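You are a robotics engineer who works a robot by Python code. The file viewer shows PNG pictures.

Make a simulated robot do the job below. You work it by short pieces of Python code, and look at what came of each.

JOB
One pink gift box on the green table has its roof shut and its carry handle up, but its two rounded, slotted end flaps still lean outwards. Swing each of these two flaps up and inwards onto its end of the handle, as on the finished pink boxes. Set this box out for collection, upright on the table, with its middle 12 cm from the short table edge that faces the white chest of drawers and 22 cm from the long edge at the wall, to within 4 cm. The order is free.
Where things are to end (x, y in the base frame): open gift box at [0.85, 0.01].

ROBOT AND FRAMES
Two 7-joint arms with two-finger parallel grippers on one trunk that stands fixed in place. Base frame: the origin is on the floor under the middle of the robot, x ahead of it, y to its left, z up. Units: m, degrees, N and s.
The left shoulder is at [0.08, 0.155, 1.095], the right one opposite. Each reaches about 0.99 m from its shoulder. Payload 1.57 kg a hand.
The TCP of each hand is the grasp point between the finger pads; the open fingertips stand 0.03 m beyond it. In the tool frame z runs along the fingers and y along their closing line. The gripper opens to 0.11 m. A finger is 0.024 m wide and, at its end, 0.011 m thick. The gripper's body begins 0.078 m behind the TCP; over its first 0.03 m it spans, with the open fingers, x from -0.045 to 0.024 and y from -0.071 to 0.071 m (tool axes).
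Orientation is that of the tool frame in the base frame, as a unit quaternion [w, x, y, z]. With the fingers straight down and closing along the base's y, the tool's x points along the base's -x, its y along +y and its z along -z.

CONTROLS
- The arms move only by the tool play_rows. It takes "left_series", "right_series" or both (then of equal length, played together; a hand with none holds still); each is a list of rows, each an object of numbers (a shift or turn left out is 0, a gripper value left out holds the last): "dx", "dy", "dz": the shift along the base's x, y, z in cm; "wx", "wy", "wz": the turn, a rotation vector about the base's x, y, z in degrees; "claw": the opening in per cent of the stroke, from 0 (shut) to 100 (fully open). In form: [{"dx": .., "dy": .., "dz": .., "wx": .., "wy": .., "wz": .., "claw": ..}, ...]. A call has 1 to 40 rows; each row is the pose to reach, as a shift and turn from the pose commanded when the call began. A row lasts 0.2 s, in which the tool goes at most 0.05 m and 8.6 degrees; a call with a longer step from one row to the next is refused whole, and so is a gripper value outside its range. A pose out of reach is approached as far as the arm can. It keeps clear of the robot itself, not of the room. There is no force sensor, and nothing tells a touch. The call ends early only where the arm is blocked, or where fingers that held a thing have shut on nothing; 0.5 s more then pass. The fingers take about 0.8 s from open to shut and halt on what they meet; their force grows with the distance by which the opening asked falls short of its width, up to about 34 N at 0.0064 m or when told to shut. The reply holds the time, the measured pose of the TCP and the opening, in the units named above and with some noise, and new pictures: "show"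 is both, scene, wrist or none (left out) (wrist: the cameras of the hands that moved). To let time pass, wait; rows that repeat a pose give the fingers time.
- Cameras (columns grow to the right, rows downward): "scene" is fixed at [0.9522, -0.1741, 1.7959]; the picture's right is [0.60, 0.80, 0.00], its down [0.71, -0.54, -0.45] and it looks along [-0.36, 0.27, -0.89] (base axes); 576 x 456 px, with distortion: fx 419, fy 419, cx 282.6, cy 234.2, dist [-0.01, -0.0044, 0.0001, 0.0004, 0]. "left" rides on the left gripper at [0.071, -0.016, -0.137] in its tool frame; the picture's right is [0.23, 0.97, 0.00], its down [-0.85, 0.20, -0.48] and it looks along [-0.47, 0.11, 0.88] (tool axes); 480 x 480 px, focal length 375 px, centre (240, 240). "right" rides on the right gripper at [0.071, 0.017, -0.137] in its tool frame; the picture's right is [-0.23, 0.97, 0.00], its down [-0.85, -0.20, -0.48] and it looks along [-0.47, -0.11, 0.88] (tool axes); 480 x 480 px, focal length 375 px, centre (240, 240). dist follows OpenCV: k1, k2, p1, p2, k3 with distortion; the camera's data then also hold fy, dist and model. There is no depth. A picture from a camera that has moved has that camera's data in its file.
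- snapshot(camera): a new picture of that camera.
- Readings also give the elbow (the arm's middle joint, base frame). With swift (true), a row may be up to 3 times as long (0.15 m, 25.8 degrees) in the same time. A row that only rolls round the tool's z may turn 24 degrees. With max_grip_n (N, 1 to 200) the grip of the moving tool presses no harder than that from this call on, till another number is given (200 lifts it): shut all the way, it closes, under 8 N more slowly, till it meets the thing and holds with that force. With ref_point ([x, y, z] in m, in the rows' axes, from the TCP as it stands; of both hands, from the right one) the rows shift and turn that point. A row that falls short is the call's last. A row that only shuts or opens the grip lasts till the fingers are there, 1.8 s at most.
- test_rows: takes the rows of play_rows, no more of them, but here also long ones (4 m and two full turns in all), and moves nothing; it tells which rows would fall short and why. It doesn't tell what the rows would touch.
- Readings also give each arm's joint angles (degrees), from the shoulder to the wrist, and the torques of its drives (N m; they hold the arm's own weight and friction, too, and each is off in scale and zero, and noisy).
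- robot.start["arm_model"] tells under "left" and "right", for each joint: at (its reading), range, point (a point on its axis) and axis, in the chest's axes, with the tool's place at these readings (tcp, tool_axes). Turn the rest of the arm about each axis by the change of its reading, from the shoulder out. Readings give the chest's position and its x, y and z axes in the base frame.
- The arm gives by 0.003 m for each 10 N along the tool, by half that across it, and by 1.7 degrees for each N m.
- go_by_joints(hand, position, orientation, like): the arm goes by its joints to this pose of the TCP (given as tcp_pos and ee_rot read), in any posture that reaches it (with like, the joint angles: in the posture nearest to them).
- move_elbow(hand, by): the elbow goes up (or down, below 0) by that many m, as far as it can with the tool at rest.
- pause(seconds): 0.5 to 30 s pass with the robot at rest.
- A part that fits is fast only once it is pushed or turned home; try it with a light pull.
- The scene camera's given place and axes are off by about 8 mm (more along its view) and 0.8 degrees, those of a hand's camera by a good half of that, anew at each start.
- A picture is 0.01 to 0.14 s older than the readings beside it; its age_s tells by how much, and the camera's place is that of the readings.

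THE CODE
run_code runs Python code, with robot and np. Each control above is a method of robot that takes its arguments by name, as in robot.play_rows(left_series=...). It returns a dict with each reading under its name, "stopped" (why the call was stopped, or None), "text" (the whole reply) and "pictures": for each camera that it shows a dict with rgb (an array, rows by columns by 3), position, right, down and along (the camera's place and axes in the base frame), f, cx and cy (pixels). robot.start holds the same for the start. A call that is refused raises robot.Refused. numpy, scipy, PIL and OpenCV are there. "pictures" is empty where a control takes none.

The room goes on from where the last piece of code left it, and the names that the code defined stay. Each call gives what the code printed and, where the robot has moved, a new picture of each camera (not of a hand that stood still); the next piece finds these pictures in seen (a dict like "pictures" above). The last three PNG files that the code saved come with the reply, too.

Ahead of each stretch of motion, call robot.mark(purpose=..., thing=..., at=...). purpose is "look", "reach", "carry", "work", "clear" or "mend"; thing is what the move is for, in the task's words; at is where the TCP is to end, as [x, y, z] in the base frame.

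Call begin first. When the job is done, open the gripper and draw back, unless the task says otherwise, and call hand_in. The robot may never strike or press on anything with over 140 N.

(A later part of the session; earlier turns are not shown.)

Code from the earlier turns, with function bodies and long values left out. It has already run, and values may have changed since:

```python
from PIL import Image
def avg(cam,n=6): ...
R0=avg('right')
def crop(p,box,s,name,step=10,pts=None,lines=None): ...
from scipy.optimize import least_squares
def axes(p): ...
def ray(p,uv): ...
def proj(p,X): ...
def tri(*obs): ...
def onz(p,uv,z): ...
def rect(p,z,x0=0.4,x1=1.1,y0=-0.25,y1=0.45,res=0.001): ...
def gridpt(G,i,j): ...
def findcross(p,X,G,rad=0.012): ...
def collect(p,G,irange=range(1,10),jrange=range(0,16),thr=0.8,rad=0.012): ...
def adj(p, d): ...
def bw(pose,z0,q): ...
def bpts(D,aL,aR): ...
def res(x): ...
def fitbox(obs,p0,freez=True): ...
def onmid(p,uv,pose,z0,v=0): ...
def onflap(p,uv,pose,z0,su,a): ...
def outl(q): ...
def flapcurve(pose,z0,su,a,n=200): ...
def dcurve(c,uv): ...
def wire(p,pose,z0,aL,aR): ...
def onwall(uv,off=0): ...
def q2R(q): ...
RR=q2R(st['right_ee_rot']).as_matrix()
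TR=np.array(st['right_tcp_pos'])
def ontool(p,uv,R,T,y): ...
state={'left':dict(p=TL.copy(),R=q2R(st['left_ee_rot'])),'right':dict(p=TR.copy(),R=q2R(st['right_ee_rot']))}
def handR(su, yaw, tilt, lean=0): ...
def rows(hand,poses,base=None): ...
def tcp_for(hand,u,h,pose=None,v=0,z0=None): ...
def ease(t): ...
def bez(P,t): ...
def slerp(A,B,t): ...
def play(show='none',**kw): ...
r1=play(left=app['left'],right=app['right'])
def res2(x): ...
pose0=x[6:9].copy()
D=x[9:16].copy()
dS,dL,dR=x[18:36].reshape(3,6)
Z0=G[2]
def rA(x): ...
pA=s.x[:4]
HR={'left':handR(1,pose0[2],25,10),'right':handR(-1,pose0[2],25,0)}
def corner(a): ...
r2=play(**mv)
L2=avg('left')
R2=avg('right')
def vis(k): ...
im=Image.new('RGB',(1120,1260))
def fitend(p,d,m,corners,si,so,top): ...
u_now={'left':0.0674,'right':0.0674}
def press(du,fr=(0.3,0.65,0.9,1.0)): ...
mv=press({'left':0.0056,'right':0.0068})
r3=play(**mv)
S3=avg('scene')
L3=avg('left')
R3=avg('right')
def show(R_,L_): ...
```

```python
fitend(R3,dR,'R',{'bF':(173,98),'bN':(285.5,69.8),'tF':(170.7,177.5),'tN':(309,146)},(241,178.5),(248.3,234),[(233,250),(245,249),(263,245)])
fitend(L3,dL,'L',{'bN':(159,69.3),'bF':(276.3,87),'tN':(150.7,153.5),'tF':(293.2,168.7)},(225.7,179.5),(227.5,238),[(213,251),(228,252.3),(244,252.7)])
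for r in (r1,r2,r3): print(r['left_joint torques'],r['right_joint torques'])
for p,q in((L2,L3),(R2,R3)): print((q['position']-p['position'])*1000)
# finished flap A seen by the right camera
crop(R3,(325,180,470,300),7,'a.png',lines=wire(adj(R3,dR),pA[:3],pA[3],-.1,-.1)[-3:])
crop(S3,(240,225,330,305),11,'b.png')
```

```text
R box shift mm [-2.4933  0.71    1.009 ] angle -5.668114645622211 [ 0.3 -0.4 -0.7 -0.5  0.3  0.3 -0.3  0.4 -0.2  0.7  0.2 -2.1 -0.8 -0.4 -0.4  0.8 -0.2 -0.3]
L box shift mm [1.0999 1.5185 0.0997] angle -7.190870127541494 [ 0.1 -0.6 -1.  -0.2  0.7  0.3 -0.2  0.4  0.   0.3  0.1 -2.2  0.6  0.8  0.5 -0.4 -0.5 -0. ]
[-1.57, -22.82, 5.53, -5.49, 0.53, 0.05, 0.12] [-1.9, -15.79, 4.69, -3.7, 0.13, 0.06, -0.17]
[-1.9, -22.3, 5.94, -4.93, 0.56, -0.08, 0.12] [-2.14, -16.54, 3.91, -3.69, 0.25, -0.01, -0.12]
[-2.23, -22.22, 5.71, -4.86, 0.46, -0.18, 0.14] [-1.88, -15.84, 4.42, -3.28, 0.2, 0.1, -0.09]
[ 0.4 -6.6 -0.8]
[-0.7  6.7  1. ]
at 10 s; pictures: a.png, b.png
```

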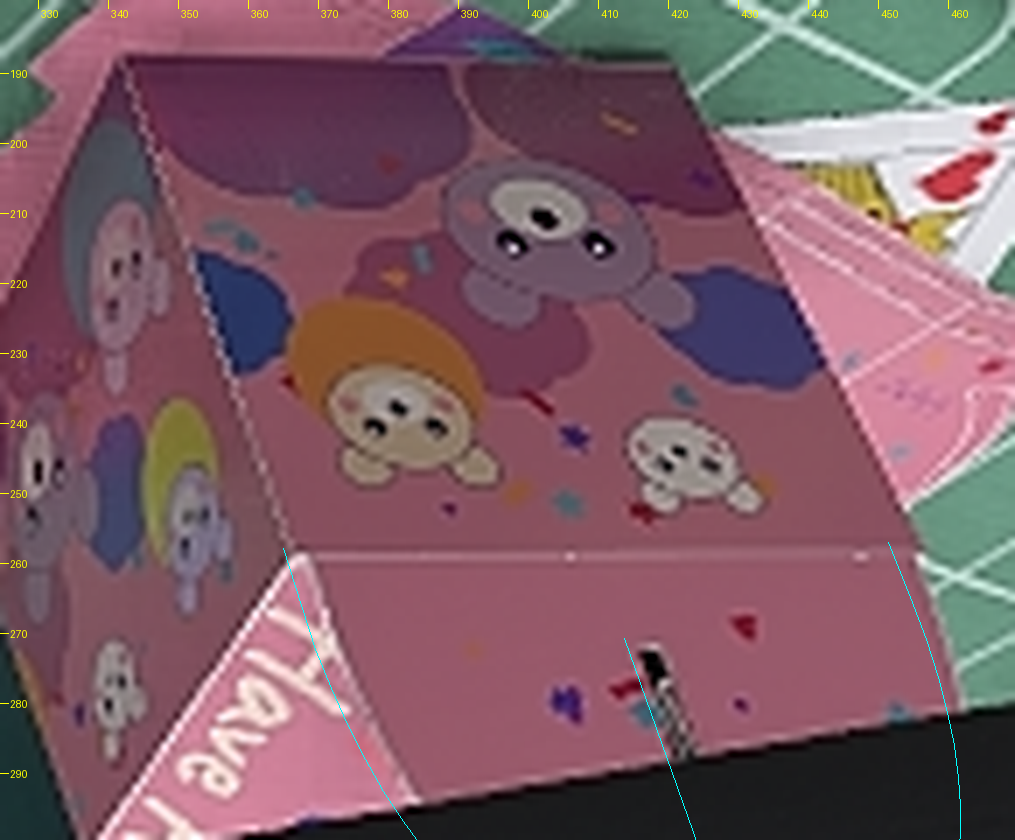

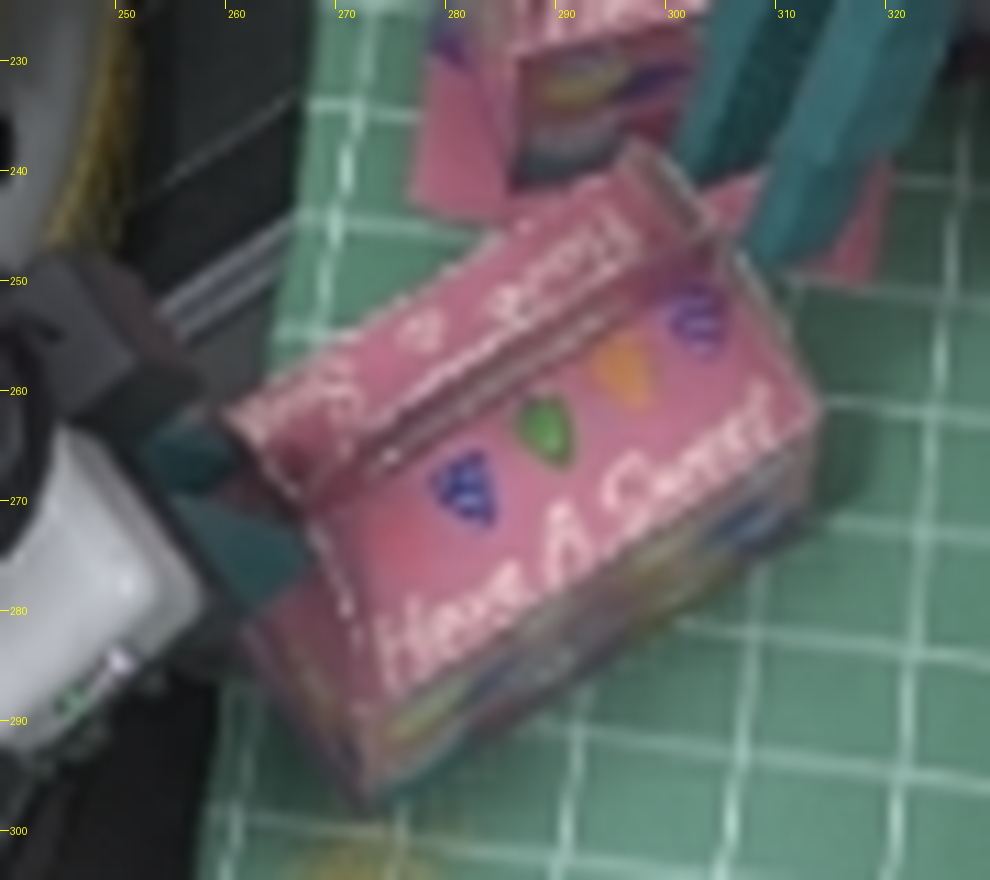

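```python
mv=press({'left':0.0014,'right':0.0024},fr=(0.5,1.0))
robot.mark(purpose='work',thing='end flaps of the open gift box',at=[float(v) for v in mv['right'][-1][0]])
r4=play(**mv)
S4=avg('scene');L4=avg('left');R4=avg('right')
for p,q in((L3,L4),(R3,R4)): print((q['position']-p['position'])*1000)
show(R4,L4)
```

```text
left err mm [-0.5581 -1.1691  0.3994] deg [ 0.1057  0.1937 -0.0862]
right err mm [-1.1274 -2.8967  0.6172] deg [ 0.0864  0.129  -0.3191]
time: 10.6
left_tcp_pos: [0.6262, 0.1643, 0.8651]
left_ee_rot: [0.209, 0.714, 0.661, -0.097]
left_grip_width: 0.0164
left_joint angles: [36.2, 46.2, 32.6, 103.2, -9.8, 31.5, -100.1]
left_joint torques: [-3.71, -22.26, 6.55, -4.4, 0.73, 0.03, 0.16]
left_elbow: [0.3392, 0.3567, 1.3145]
right_tcp_pos: [0.6228, 0.0006, 0.8656]
right_ee_rot: [0.156, -0.675, 0.705, 0.151]
right_grip_width: 0.0165
right_joint angles: [13.9, 49.0, 27.4, 99.6, -8.4, 32.7, -76.3]
right_joint torques: [-3.7, -16.41, 5.07, -3.87, 0.44, -0.01, -0.01]
right_elbow: [0.3939, -0.2486, 1.312]
left joints allow a turn about the tool's z of: [110.0, -330.0]
right joints allow a turn about the tool's z of: [300.0, -140.0]
chest position: [0.0841, -0.0004, 1.0942]
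chest axes: [[1.0, 0.0, -0.0038], [0.0, 1.0, -0.0005], [0.0038, 0.0005, 1.0]]
[-1.3  0.6  1.1]
[ 2.   0.4 -0.5]
at 11 s; pictures: scene, a.png, b.png, c.png
```

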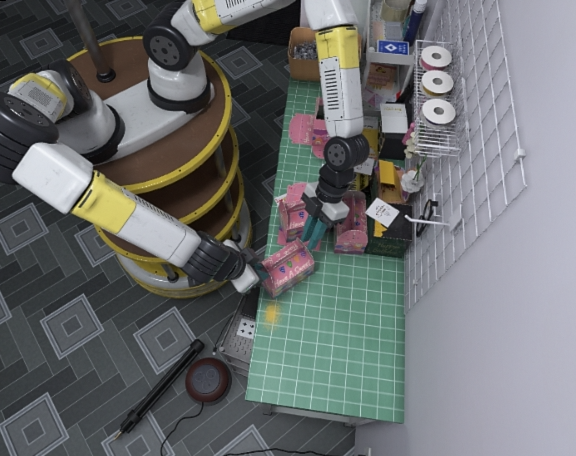

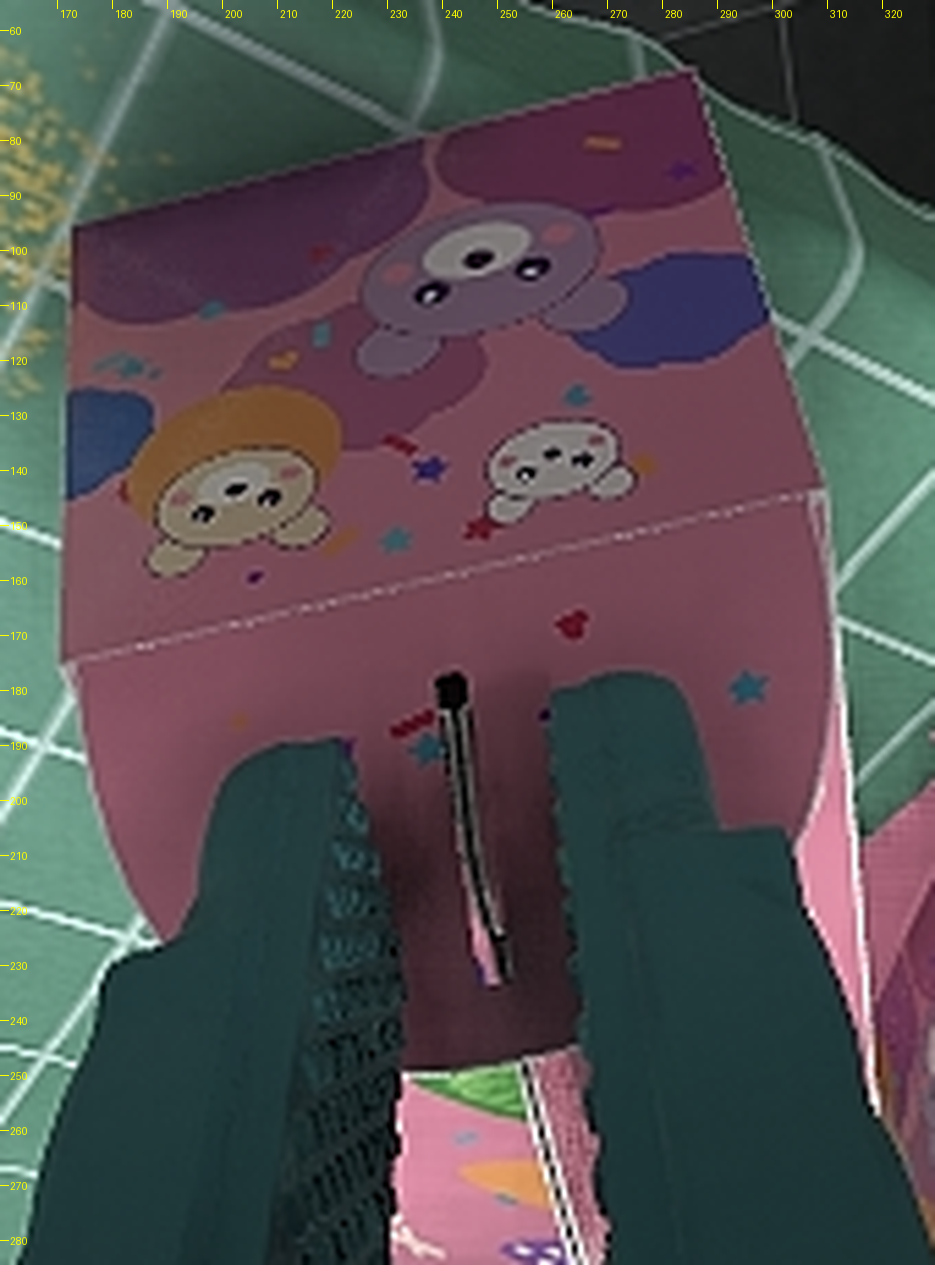

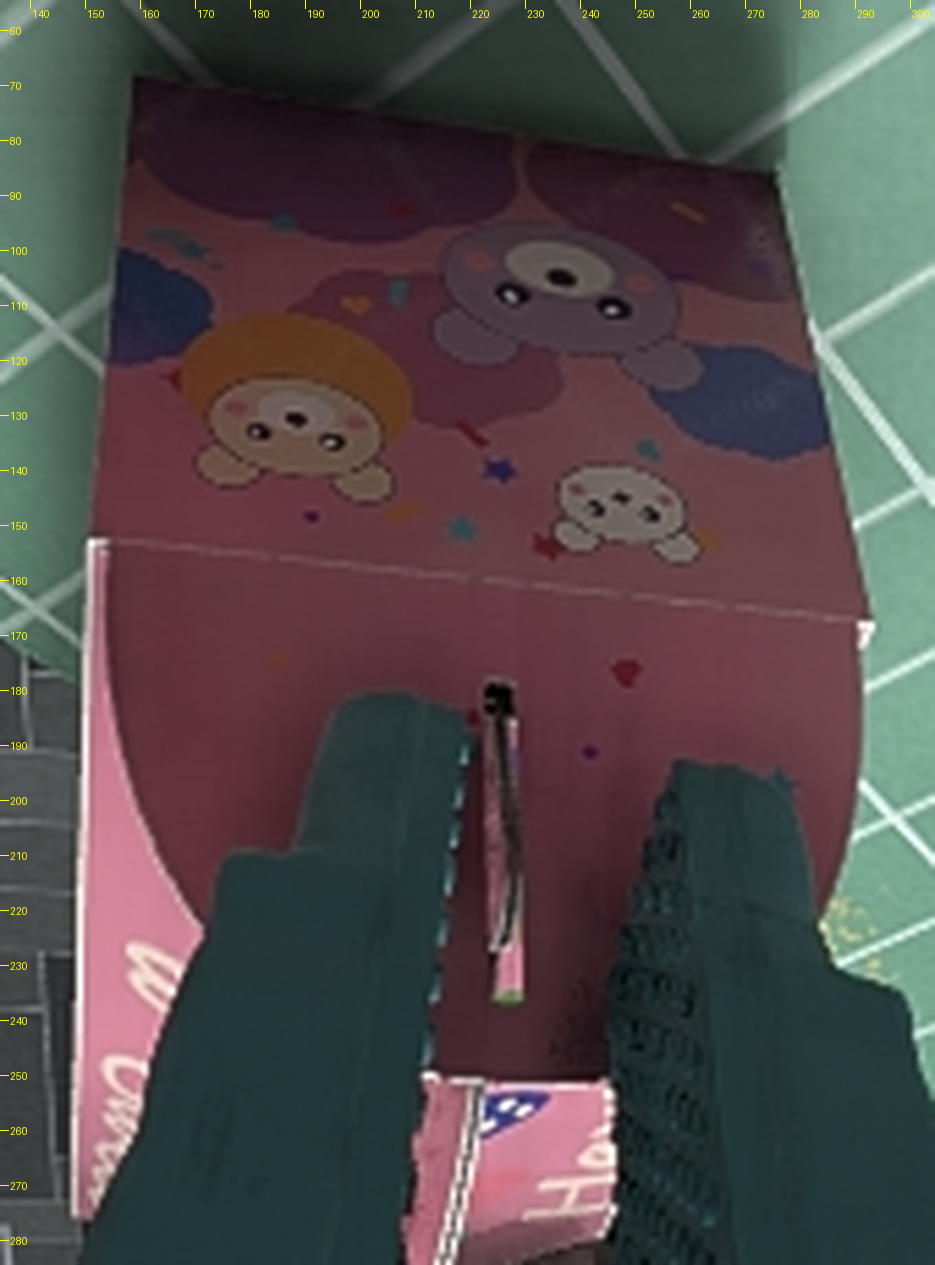

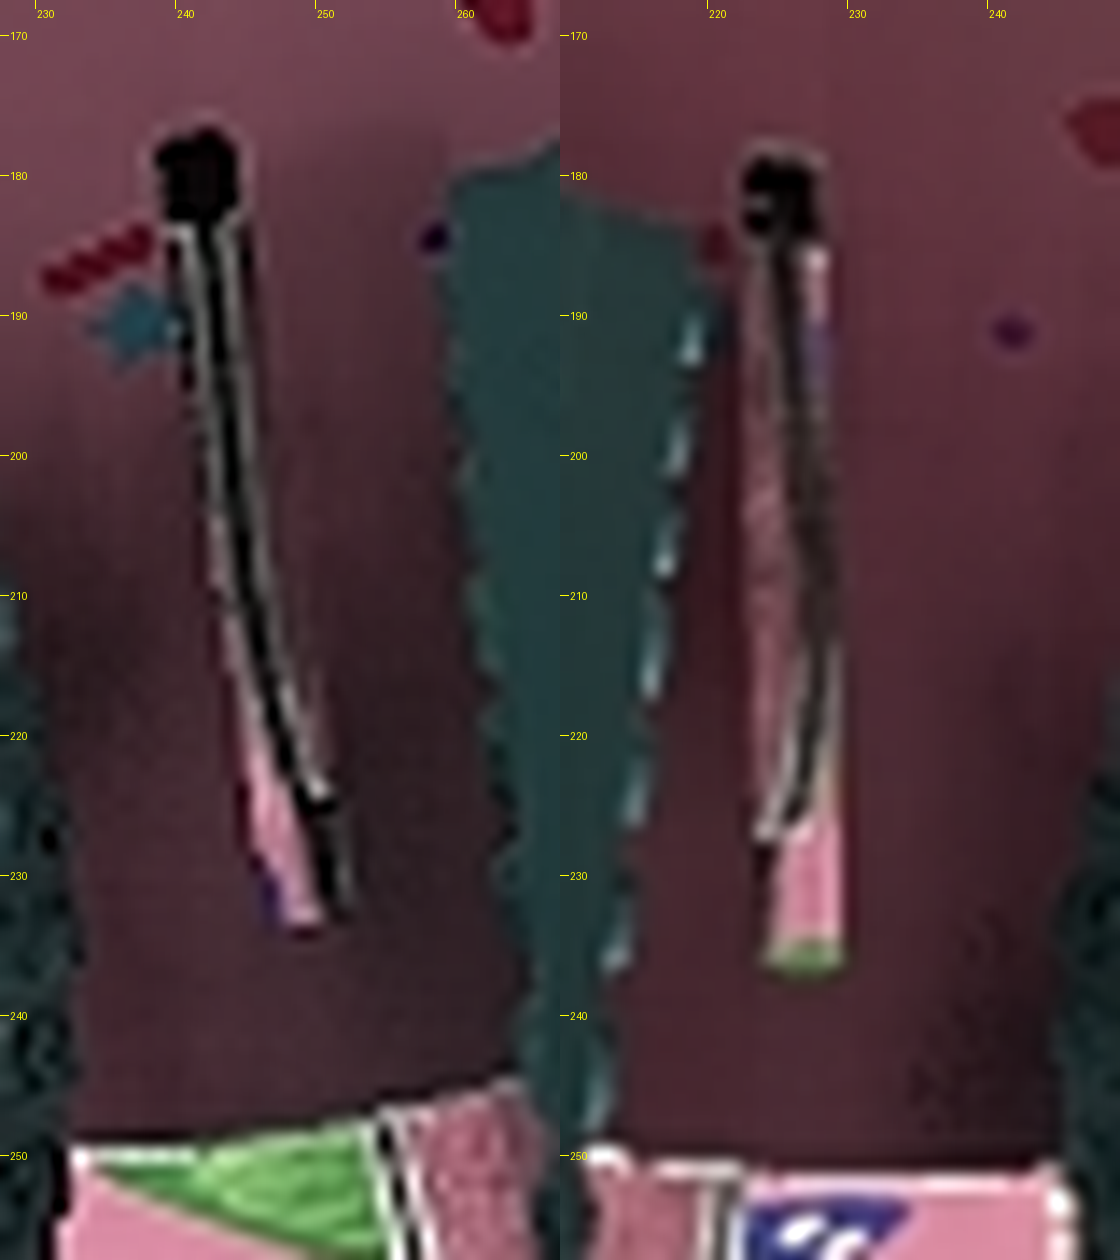

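```python
fitend(R4,dR,'R',{'bF':(172.5,95.7),'bN':(286,67),'tF':(170.3,175),'tN':(309.7,143.2)},(241.3,176.7),(249,233.3),[(233,250),(245,249),(263,245)])
fitend(L4,dL,'L',{'bN':(158.7,68.2),'bF':(276,86),'tN':(150.2,152.2),'tF':(293.4,167.5)},(225,178.5),(227,236.7),[(213,250),(228,251.3),(244,251.7)])
mv={h:[(tcp_for(h,*q),HR[h],None) for q in [(0.062,0.124),(0.067,0.1255),(0.071,0.130)]] for h in HR}
robot.mark(purpose='clear',thing='end flaps of the open gift box',at=[float(v) for v in mv['right'][-1][0]])
r5=play(**mv)
S5=avg('scene');L5=avg('left');R5=avg('right')
crop(R5,(160,70,330,285),5.5,'a.png');crop(L5,(135,70,305,285),5.5,'b.png');crop(S5,(240,225,330,305),11,'c.png')
```

```text
R box shift mm [-1.8083 -0.8756  0.6534] angle -7.699130137134191 [ 0.1 -0.4 -1.1 -0.4  0.2  0.5 -0.3  0.4 -0.1  0.5  0.6 -2.1 -0.6 -0.3 -0.5  0.6  0.3 -0.2]
L box shift mm [-0.8029  2.9856  0.6832] angle -7.3656409220198835 [ 0.4 -0.7 -0.6  0.   0.6  0.2 -0.6  0.7  0.3  0.1 -0.1 -2.   0.6  0.7  0.4  0.3 -1.  -0.2]
left err mm [-0.4543 -1.2617 -0.1006] deg [-0.0518  0.1996 -0.0993]
right err mm [-1.6489  0.0943  1.1172] deg [ 0.167   0.2066 -0.3012]
time: 11.5
left_tcp_pos: [0.6267, 0.1748, 0.8706]
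left_ee_rot: [0.21, 0.714, 0.661, -0.098]
left_grip_width: 0.0164
left_joint angles: [37.4, 45.9, 33.1, 102.6, -9.6, 32.9, -101.1]
left_joint torques: [-2.13, -21.89, 5.8, -5.48, 0.47, -0.11, 0.18]
left_elbow: [0.3339, 0.3606, 1.3134]
right_tcp_pos: [0.6218, -0.0092, 0.8721]
right_ee_rot: [0.156, -0.675, 0.705, 0.152]
right_grip_width: 0.0165
right_joint angles: [15.5, 48.1, 28.0, 100.0, -8.2, 33.6, -77.3]
right_joint torques: [-2.58, -15.51, 4.73, -4.02, 0.12, 0.22, -0.2]
right_elbow: [0.3877, -0.258, 1.3173]
left joints allow a turn about the tool's z of: [110.0, -330.0]
right joints allow a turn about the tool's z of: [300.0, -140.0]
chest position: [0.0841, -0.0004, 1.0942]
chest axes: [[1.0, 0.0, -0.0037], [0.0, 1.0, -0.0004], [0.0037, 0.0004, 1.0]]
at 12 s; pictures: scene, right, left, a.png, b.png, c.png
```

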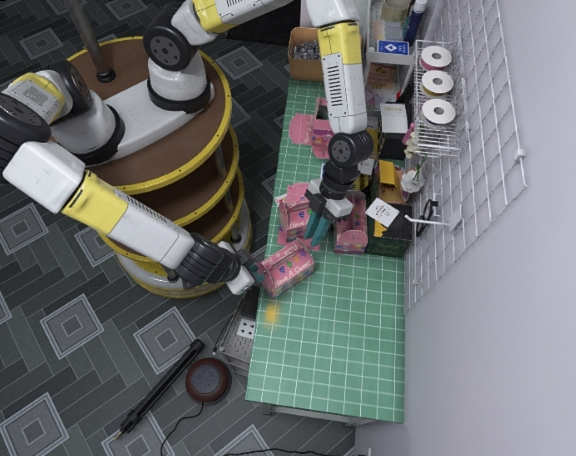

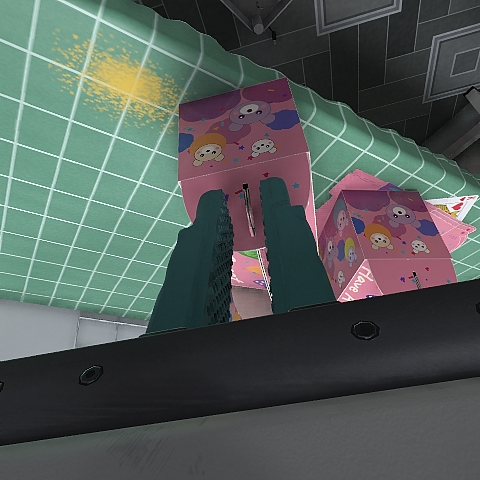

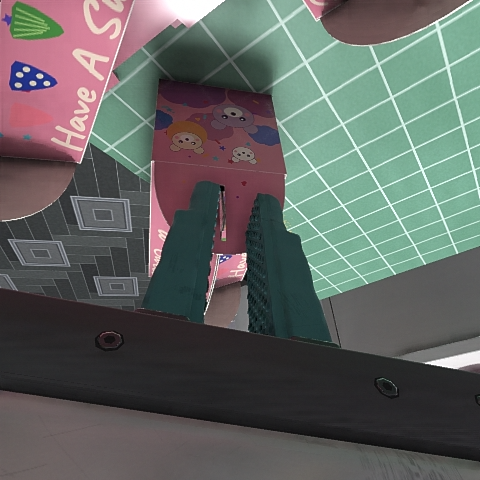

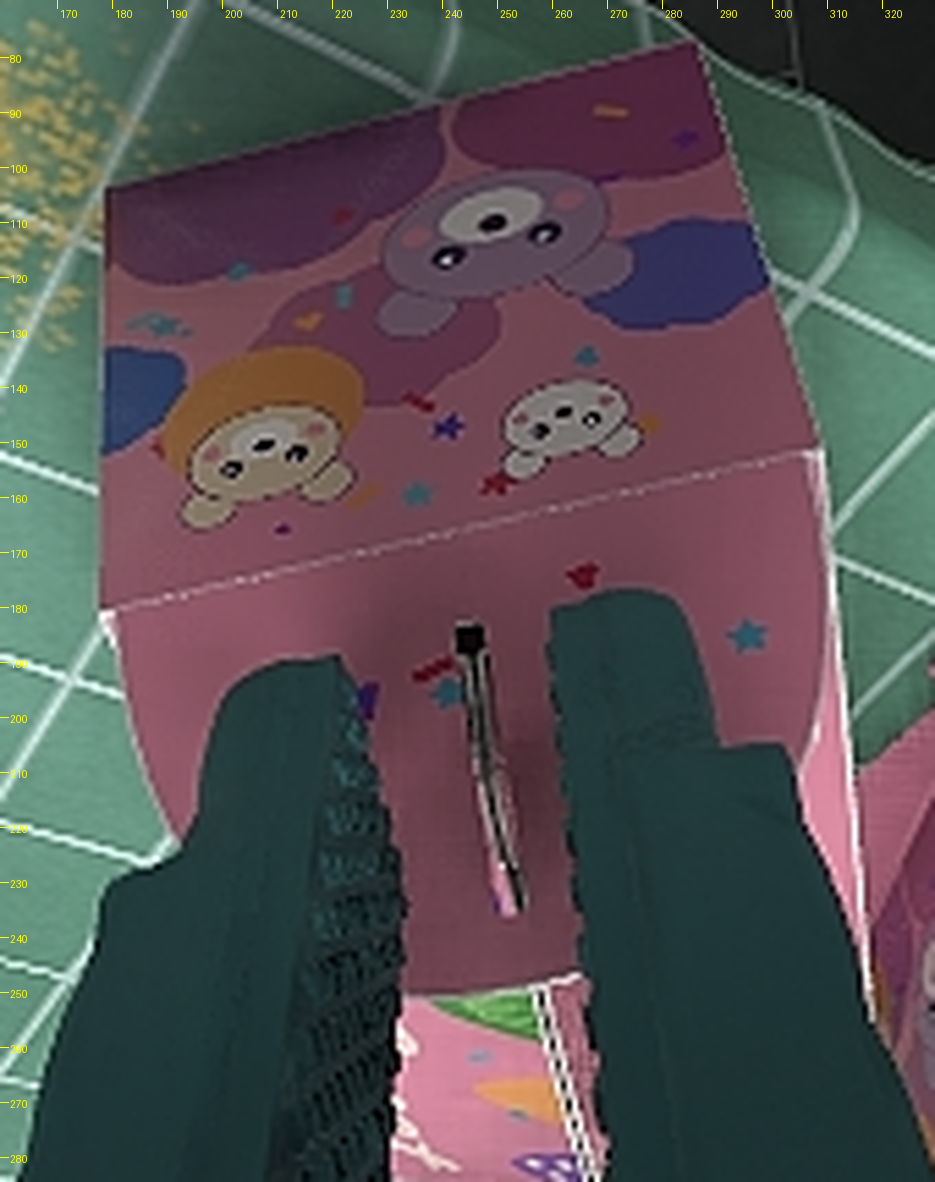

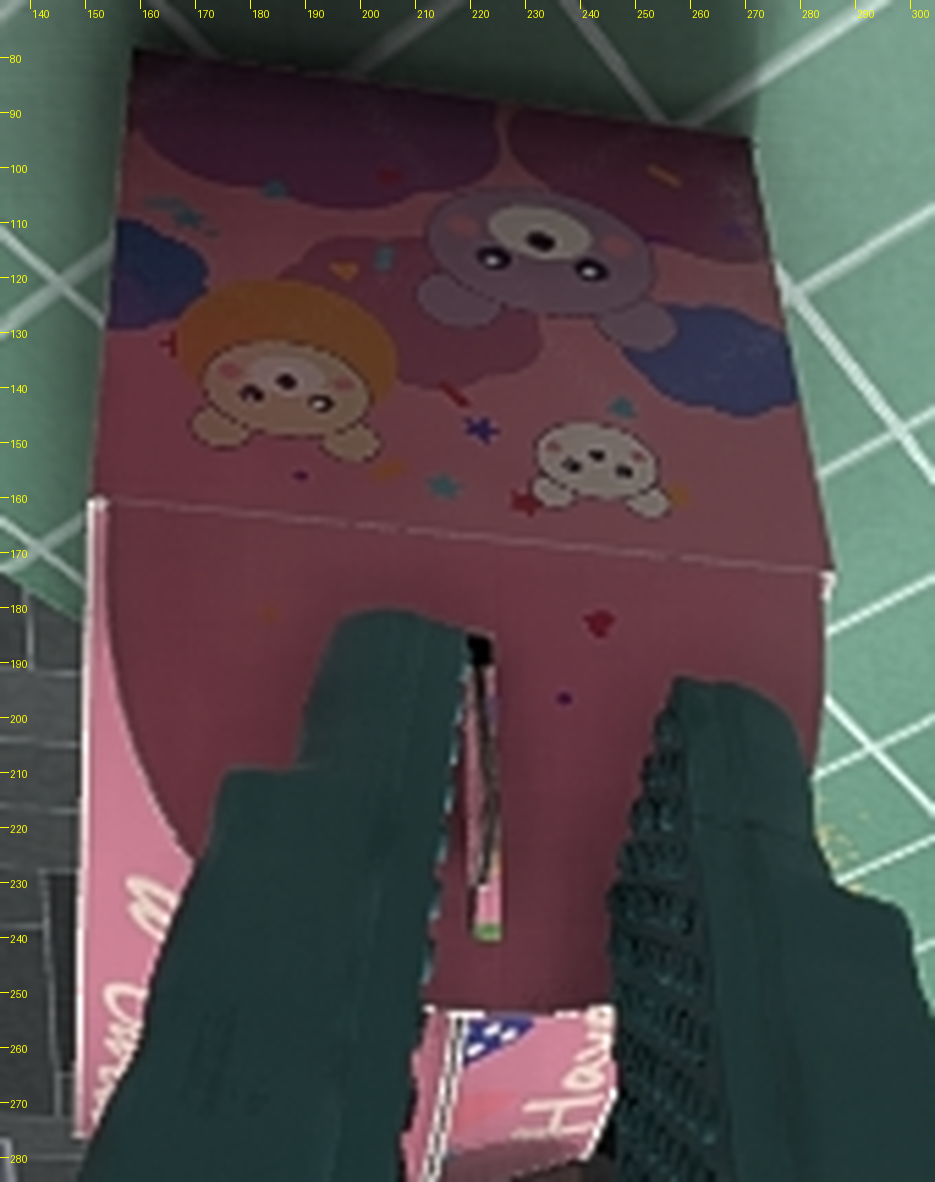

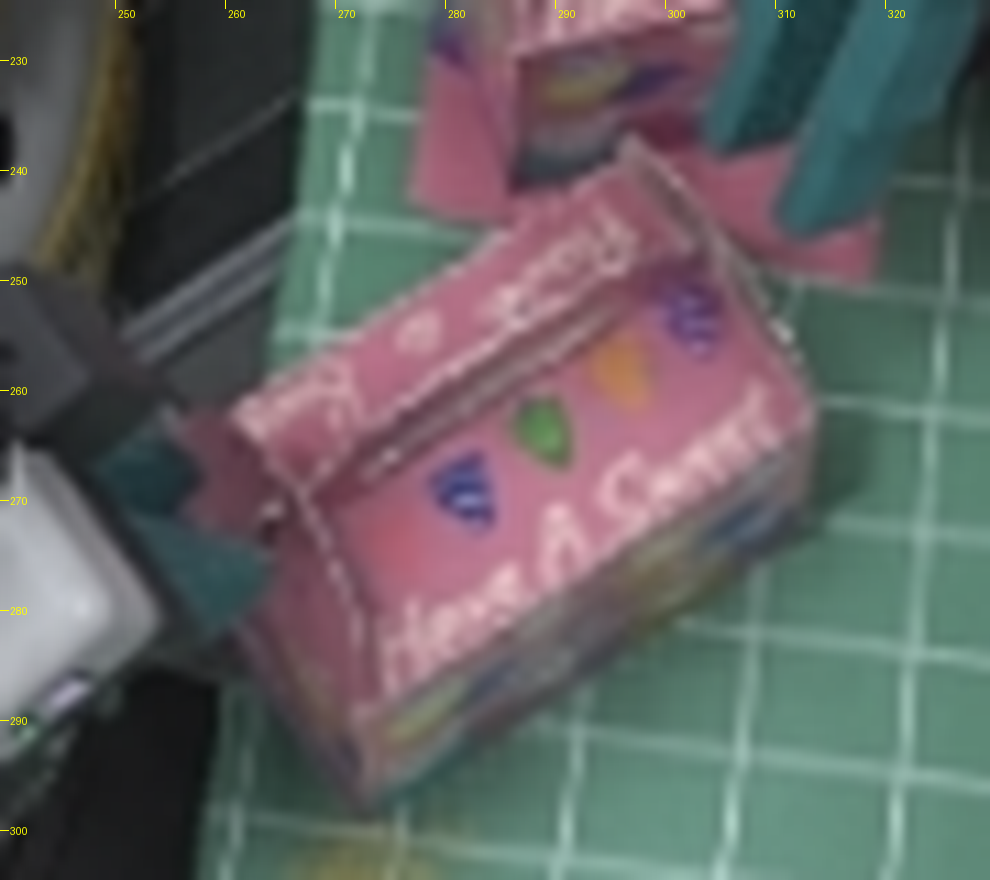

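```python
fitend(R5,dR,'R',{'bF':(178.7,103.7),'bN':(286.3,77),'tF':(177.3,181),'tN':(309.2,151.3)},(244.7,182.7),(252.3,235.7),[(233,251),(245,250),(263,247)])
fitend(L5,dL,'L',{'bN':(158.8,78.3),'bF':(271,94.7),'tN':(150.3,160),'tF':(286.2,173.5)},(221.3,184.5),(223,240.3),[(213,253),(228,254),(244,253.5)])
pose1=pose0+[-0.0008,0.0008,0]
yawT=np.radians(-45);poseT=np.array([0.849,0.011,yawT])
Rg=handR(-1,pose1[2],25);RT=handR(-1,yawT,25)
gl_=(0.0005,-0.0035,0.134)
pg=bw(pose1,Z0,gl_)[0];pT=bw(poseT,Z0,gl_)[0]
back=pT-RT.apply([0,0,0.13])
print(pg,pT,back)
print(robot.test_rows(right_series=rows('right',[(pg+[0,-0.03,0.04],Rg,None),(pg,Rg,None),(pg+[0,0,0.04],Rg,None),(pT+[0,0,0.04],RT,None),(pT,RT,None),(back,RT,None)]))['text'])
```

```text
R box shift mm [-2.156  -0.8351  0.1882] angle -6.462023366060231 [-0.  -0.2 -0.5 -0.4  0.6  0.3 -0.4  0.3 -0.2  0.3  0.1 -2.2 -0.6 -0.8 -0.3  0.7  0.3 -0.1]
L box shift mm [0.1195 1.6511 0.2007] angle -7.524430777221147 [-0.  -0.7 -0.8 -0.4  0.9  0.2 -0.4  0.8  0.2  0.3 -0.1 -2.1  0.7  0.7  0.4 -0.  -0.6 -0.1]
[0.6265 0.0806 0.8564] [0.8469 0.0082 0.8564] [ 0.808  -0.0307  0.9742]
every row is in reach
at 12 s; pictures: scene
```

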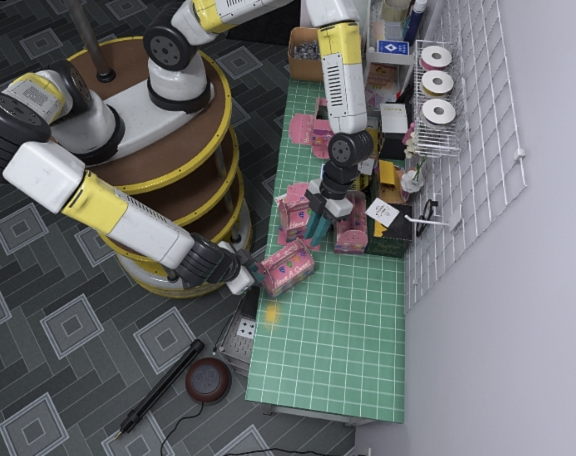

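```python
path=[(0.071,0.136),(0.069,0.145),(0.063,0.154),(0.051,0.159),(0.036,0.159),(0.021,0.155),(0.007,0.146),(-0.005,0.135),(-0.013,0.125),(-0.017,0.118)]
rr=[(tcp_for('right',*q,pose=pose1,v=0.0005),Rg,None) for q in path]+[(pg,Rg,None)]
N=len(rr);s_=state['left']['p'];e_=np.array([0.55,0.26,1.0])
ll=[(bez([s_,s_+[0,0.04,0.08],e_],ease(k/N)),state['left']['R'],15+85*np.clip((k-4)/6,0,1)) for k in range(1,N+1)]
robot.mark(purpose='reach',thing='carry handle of the gift box',at=[float(v) for v in pg])
r6=play(left=ll,right=rr)
S6=avg('scene');L6=avg('left');R6=avg('right')
crop(R6,(120,0,360,330),3.5,'a.png');crop(L6,(200,100,440,330),4.5,'b.png');crop(S6,(230,215,340,315),9,'c.png')
```

```text
left err mm [-1.8  0.1  0.2] deg [-0.0689  0.018  -0.1459]
right err mm [-2.8822 -0.4072 -0.5057] deg [ 0.0864  0.129  -0.3191]
time: 14.2
left_tcp_pos: [0.5482, 0.2601, 1.0002]
left_ee_rot: [0.211, 0.714, 0.66, -0.097]
left_grip_width: 0.1103
left_joint angles: [57.5, 27.1, 43.8, 109.0, -0.3, 47.6, -112.5]
left_joint torques: [-1.04, -17.62, 4.66, -6.92, 0.57, 0.14, 0.18]
left_elbow: [0.2137, 0.3656, 1.4006]
right_tcp_pos: [0.6236, 0.0802, 0.8559]
right_ee_rot: [0.156, -0.675, 0.705, 0.151]
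right_grip_width: 0.0165
right_joint angles: [4.4, 52.4, 25.6, 96.1, -8.9, 30.4, -69.0]
right_joint torques: [-2.39, -16.84, 4.51, -4.02, 0.09, -0.07, -0.04]
right_elbow: [0.4131, -0.198, 1.2996]
left joints allow a turn about the tool's z of: [110.0, -320.0]
right joints allow a turn about the tool's z of: [300.0, -140.0]
chest position: [0.0838, 0.0, 1.0942]
chest axes: [[1.0, 0.0, -0.0035], [0.0, 1.0, -0.0009], [0.0035, 0.0009, 1.0]]
at 14 s; pictures: scene, right, left, a.png, b.png, c.png
```

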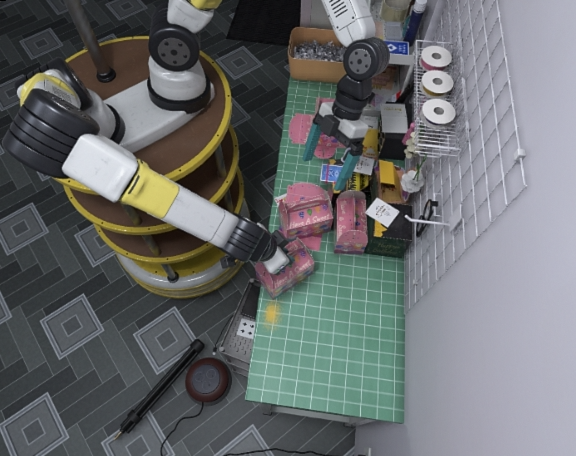

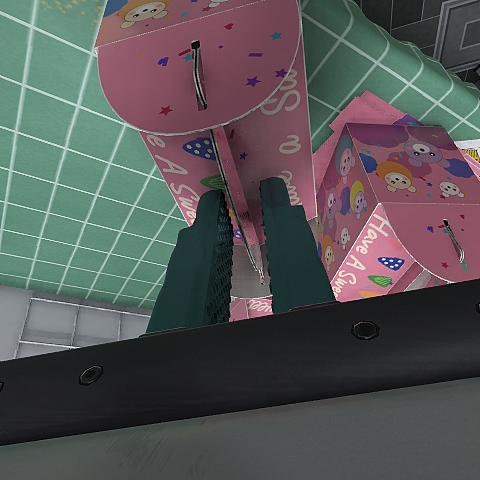

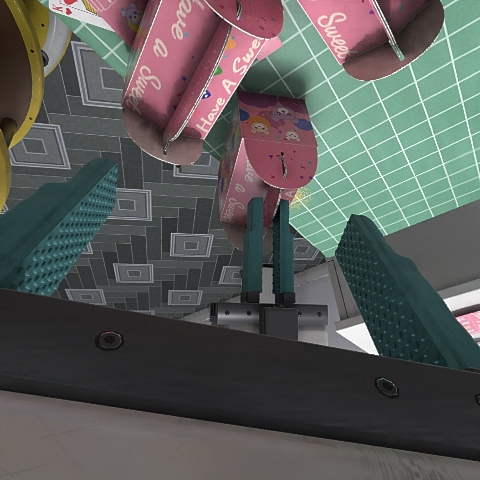

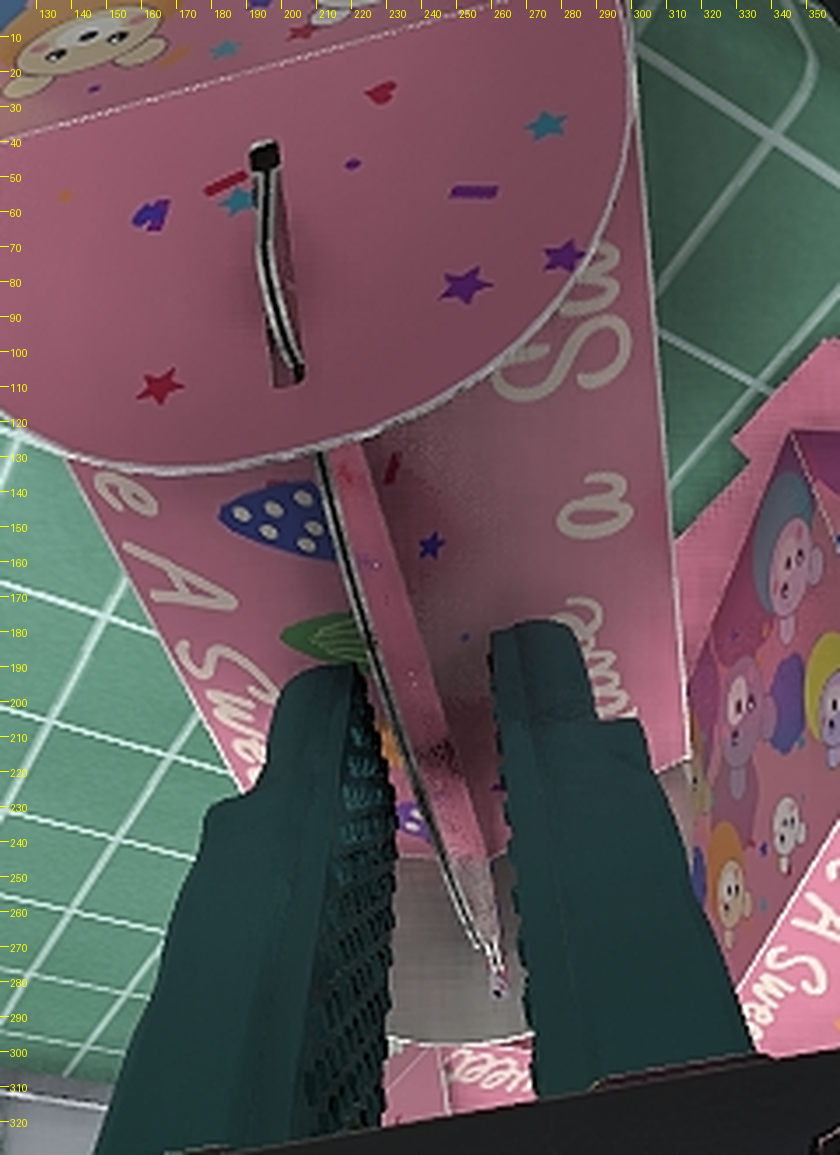

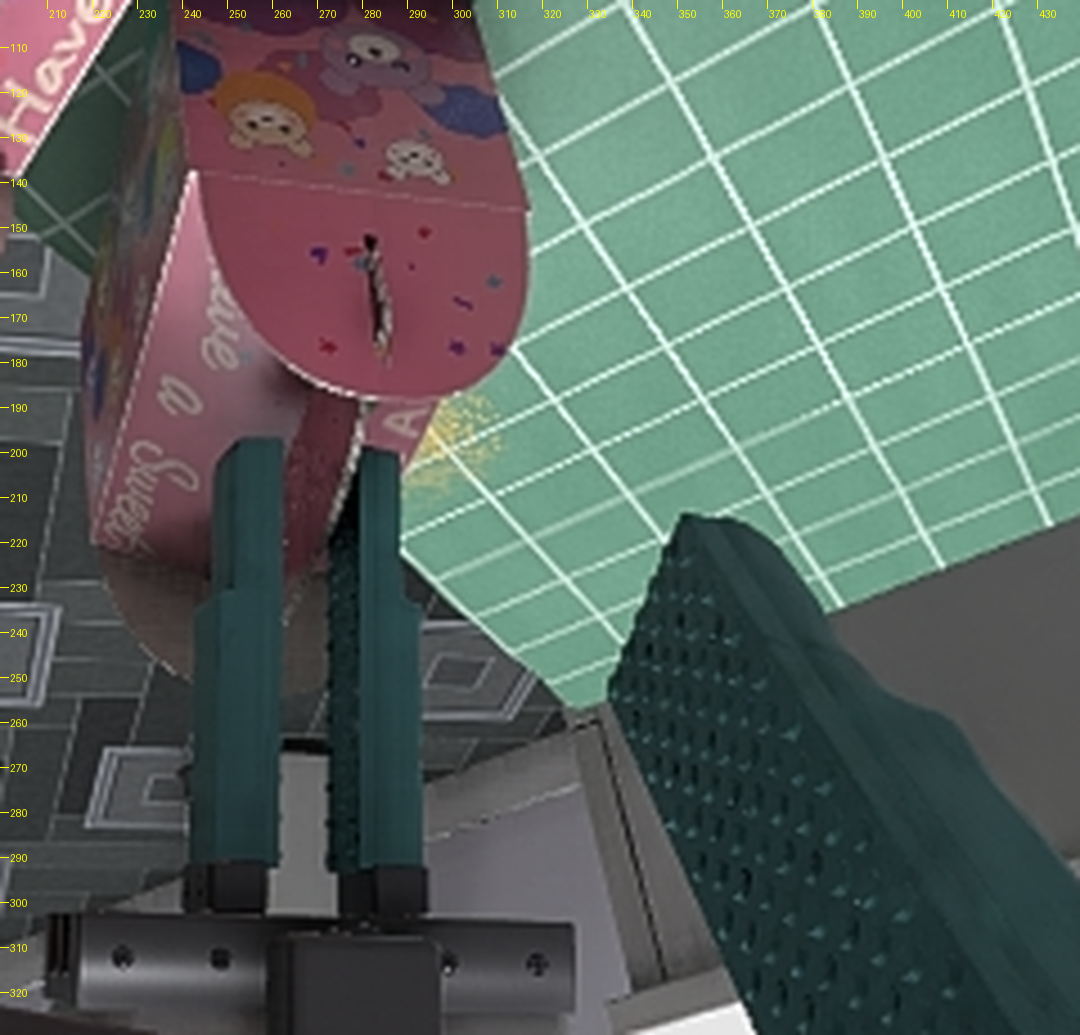

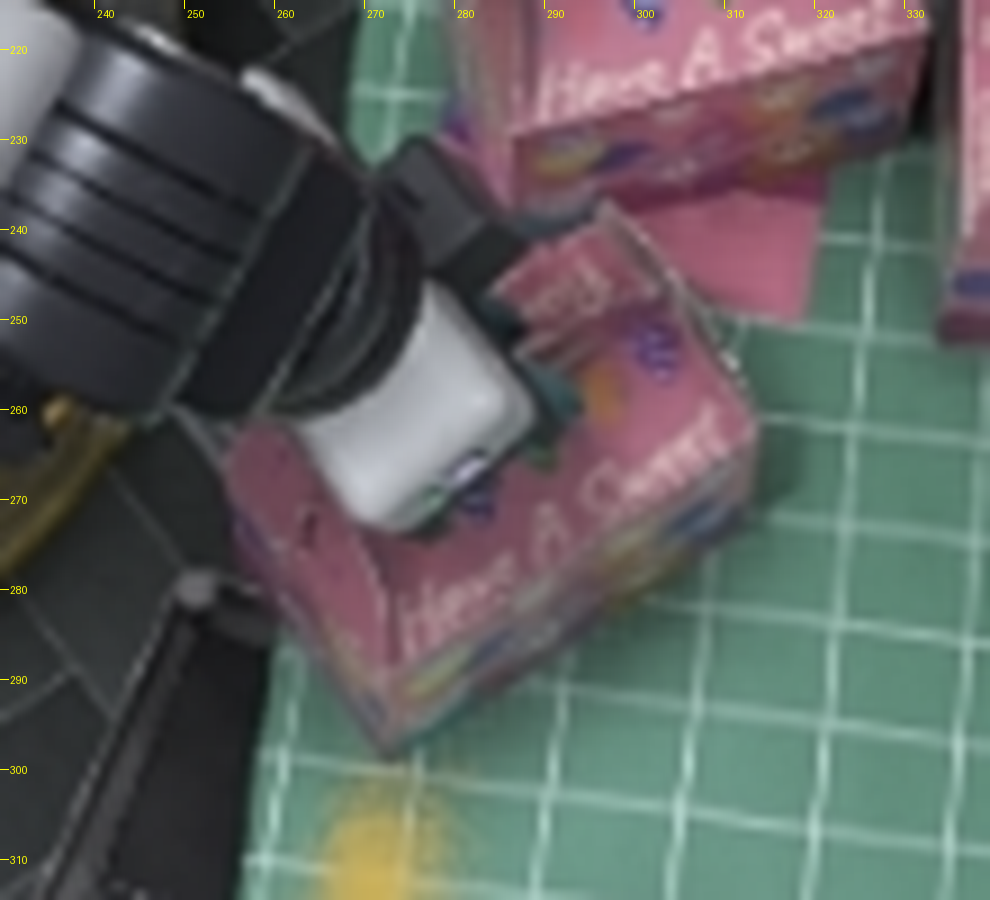

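```python
R6c=adj(R6,dR)
Rm=q2R(r6['right_ee_rot']).as_matrix()
Tm=R6['position']-Rm@(RR.T@(R0['position']-TR))
ys=[(Rm.T@(onz(R6c,uv,Z0+0.131)-Tm)) for uv in [(226,187),(240,228)]]
print(Tm,ys)
off=float(np.clip(np.mean([y[1] for y in ys]),-0.002,0.002))
pg2=pg+Rm[:,1]*off
robot.mark(purpose='reach',thing='carry handle of the gift box',at=[float(v) for v in pg2])
r7=play(right=[(pg2,Rg,0),(pg2,Rg,0)],max_grip_n=20)
R7=avg('right',3);L7=avg('left',3)
```

```text
[0.6246 0.081  0.8563] [array([ 0.0239, -0.0003, -0.008 ]), array([ 0.001 , -0.0003,  0.0028])]
right err mm [-2.4579 -0.2953  0.9949] deg [ 0.0769 -0.3807 -0.2661]
time: 15.3
left_tcp_pos: [0.5485, 0.26, 1.0001]
left_ee_rot: [0.211, 0.714, 0.66, -0.097]
left_grip_width: 0.1103
left_joint angles: [57.5, 27.2, 43.8, 108.9, -0.4, 47.6, -112.5]
left_joint torques: [-0.85, -17.54, 4.67, -6.61, 0.64, -0.01, 0.09]
left_elbow: [0.2137, 0.3656, 1.4006]
right_tcp_pos: [0.6243, 0.0803, 0.8574]
right_ee_rot: [0.159, -0.676, 0.704, 0.148]
right_grip_width: 0.0009
right_joint angles: [4.2, 52.1, 25.4, 96.5, -9.1, 29.8, -68.9]
right_joint torques: [-2.14, -16.63, 4.55, -4.25, 0.21, 0.14, -0.16]
right_elbow: [0.4104, -0.1954, 1.3071]
right joints allow a turn about the tool's z of: [300.0, -140.0]
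chest position: [0.0838, 0.0, 1.0942]
chest axes: [[1.0, 0.0, -0.0035], [0.0, 1.0, -0.0009], [0.0035, 0.0009, 1.0]]
at 15 s; pictures: scene, right
```

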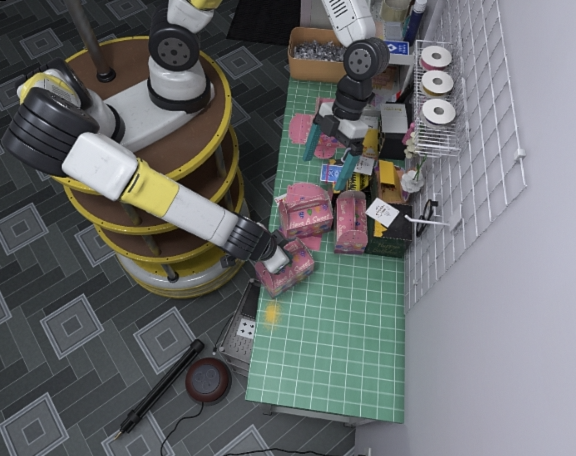

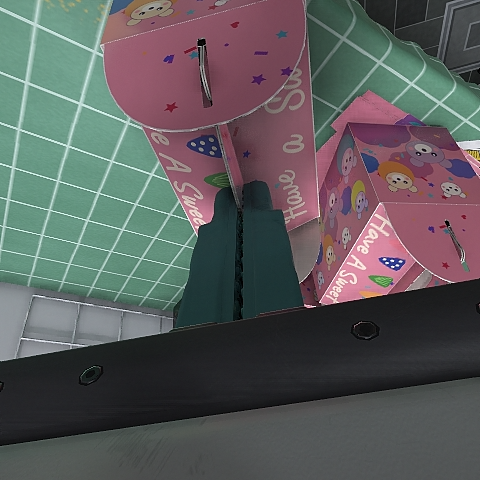

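```python
pT=bw(poseT,Z0,gl_)[0]+[0.0015,0,0]
N=17
cc=[(bez([pg2,pg2+[0,0,0.07],pT+[0,0,0.07],pT+[0,0,0.012]],ease(k/N)),slerp(Rg,RT,ease(np.clip((k-3)/(N-4),0,1))),None) for k in range(1,N+1)]
robot.mark(purpose='carry',thing='gift box',at=[float(v) for v in pT])
r8=play(right=cc)
R8=avg('right',3)
Image.fromarray(np.hstack([R7['rgb'][:260,80:340],R8['rgb'][:260,80:340]])).resize((1300,650),Image.LANCZOS).save('a.png')
```

```text
right err mm [-1.2787 -0.2716  0.0943] deg [0.0103 0.0004 0.0428]
time: 19.2
left_tcp_pos: [0.5485, 0.2601, 1.0002]
left_ee_rot: [0.211, 0.714, 0.66, -0.097]
left_grip_width: 0.1103
left_joint angles: [57.6, 27.1, 43.9, 109.0, -0.3, 47.6, -112.5]
left_joint torques: [-1.03, -17.94, 5.09, -6.67, 0.63, 0.07, 0.11]
left_elbow: [0.2137, 0.3656, 1.4006]
right_tcp_pos: [0.8471, 0.0079, 0.8685]
right_ee_rot: [0.2, -0.374, 0.902, 0.083]
right_grip_width: 0.0009
right_joint angles: [-2.9, 66.6, 10.5, 53.6, -4.0, 41.6, -38.5]
right_joint torques: [-2.95, -21.13, 2.78, -5.92, 0.08, -0.41, -0.15]
right_elbow: [0.4541, -0.1471, 1.2178]
right joints allow a turn about the tool's z of: [240.0, -150.0]
chest position: [0.0847, 0.0011, 1.0958]
chest axes: [[1.0, 0.0, -0.0038], [0.0, 1.0, -0.0009], [0.0038, 0.0009, 1.0]]
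at 19 s; pictures: scene, right, a.png
```

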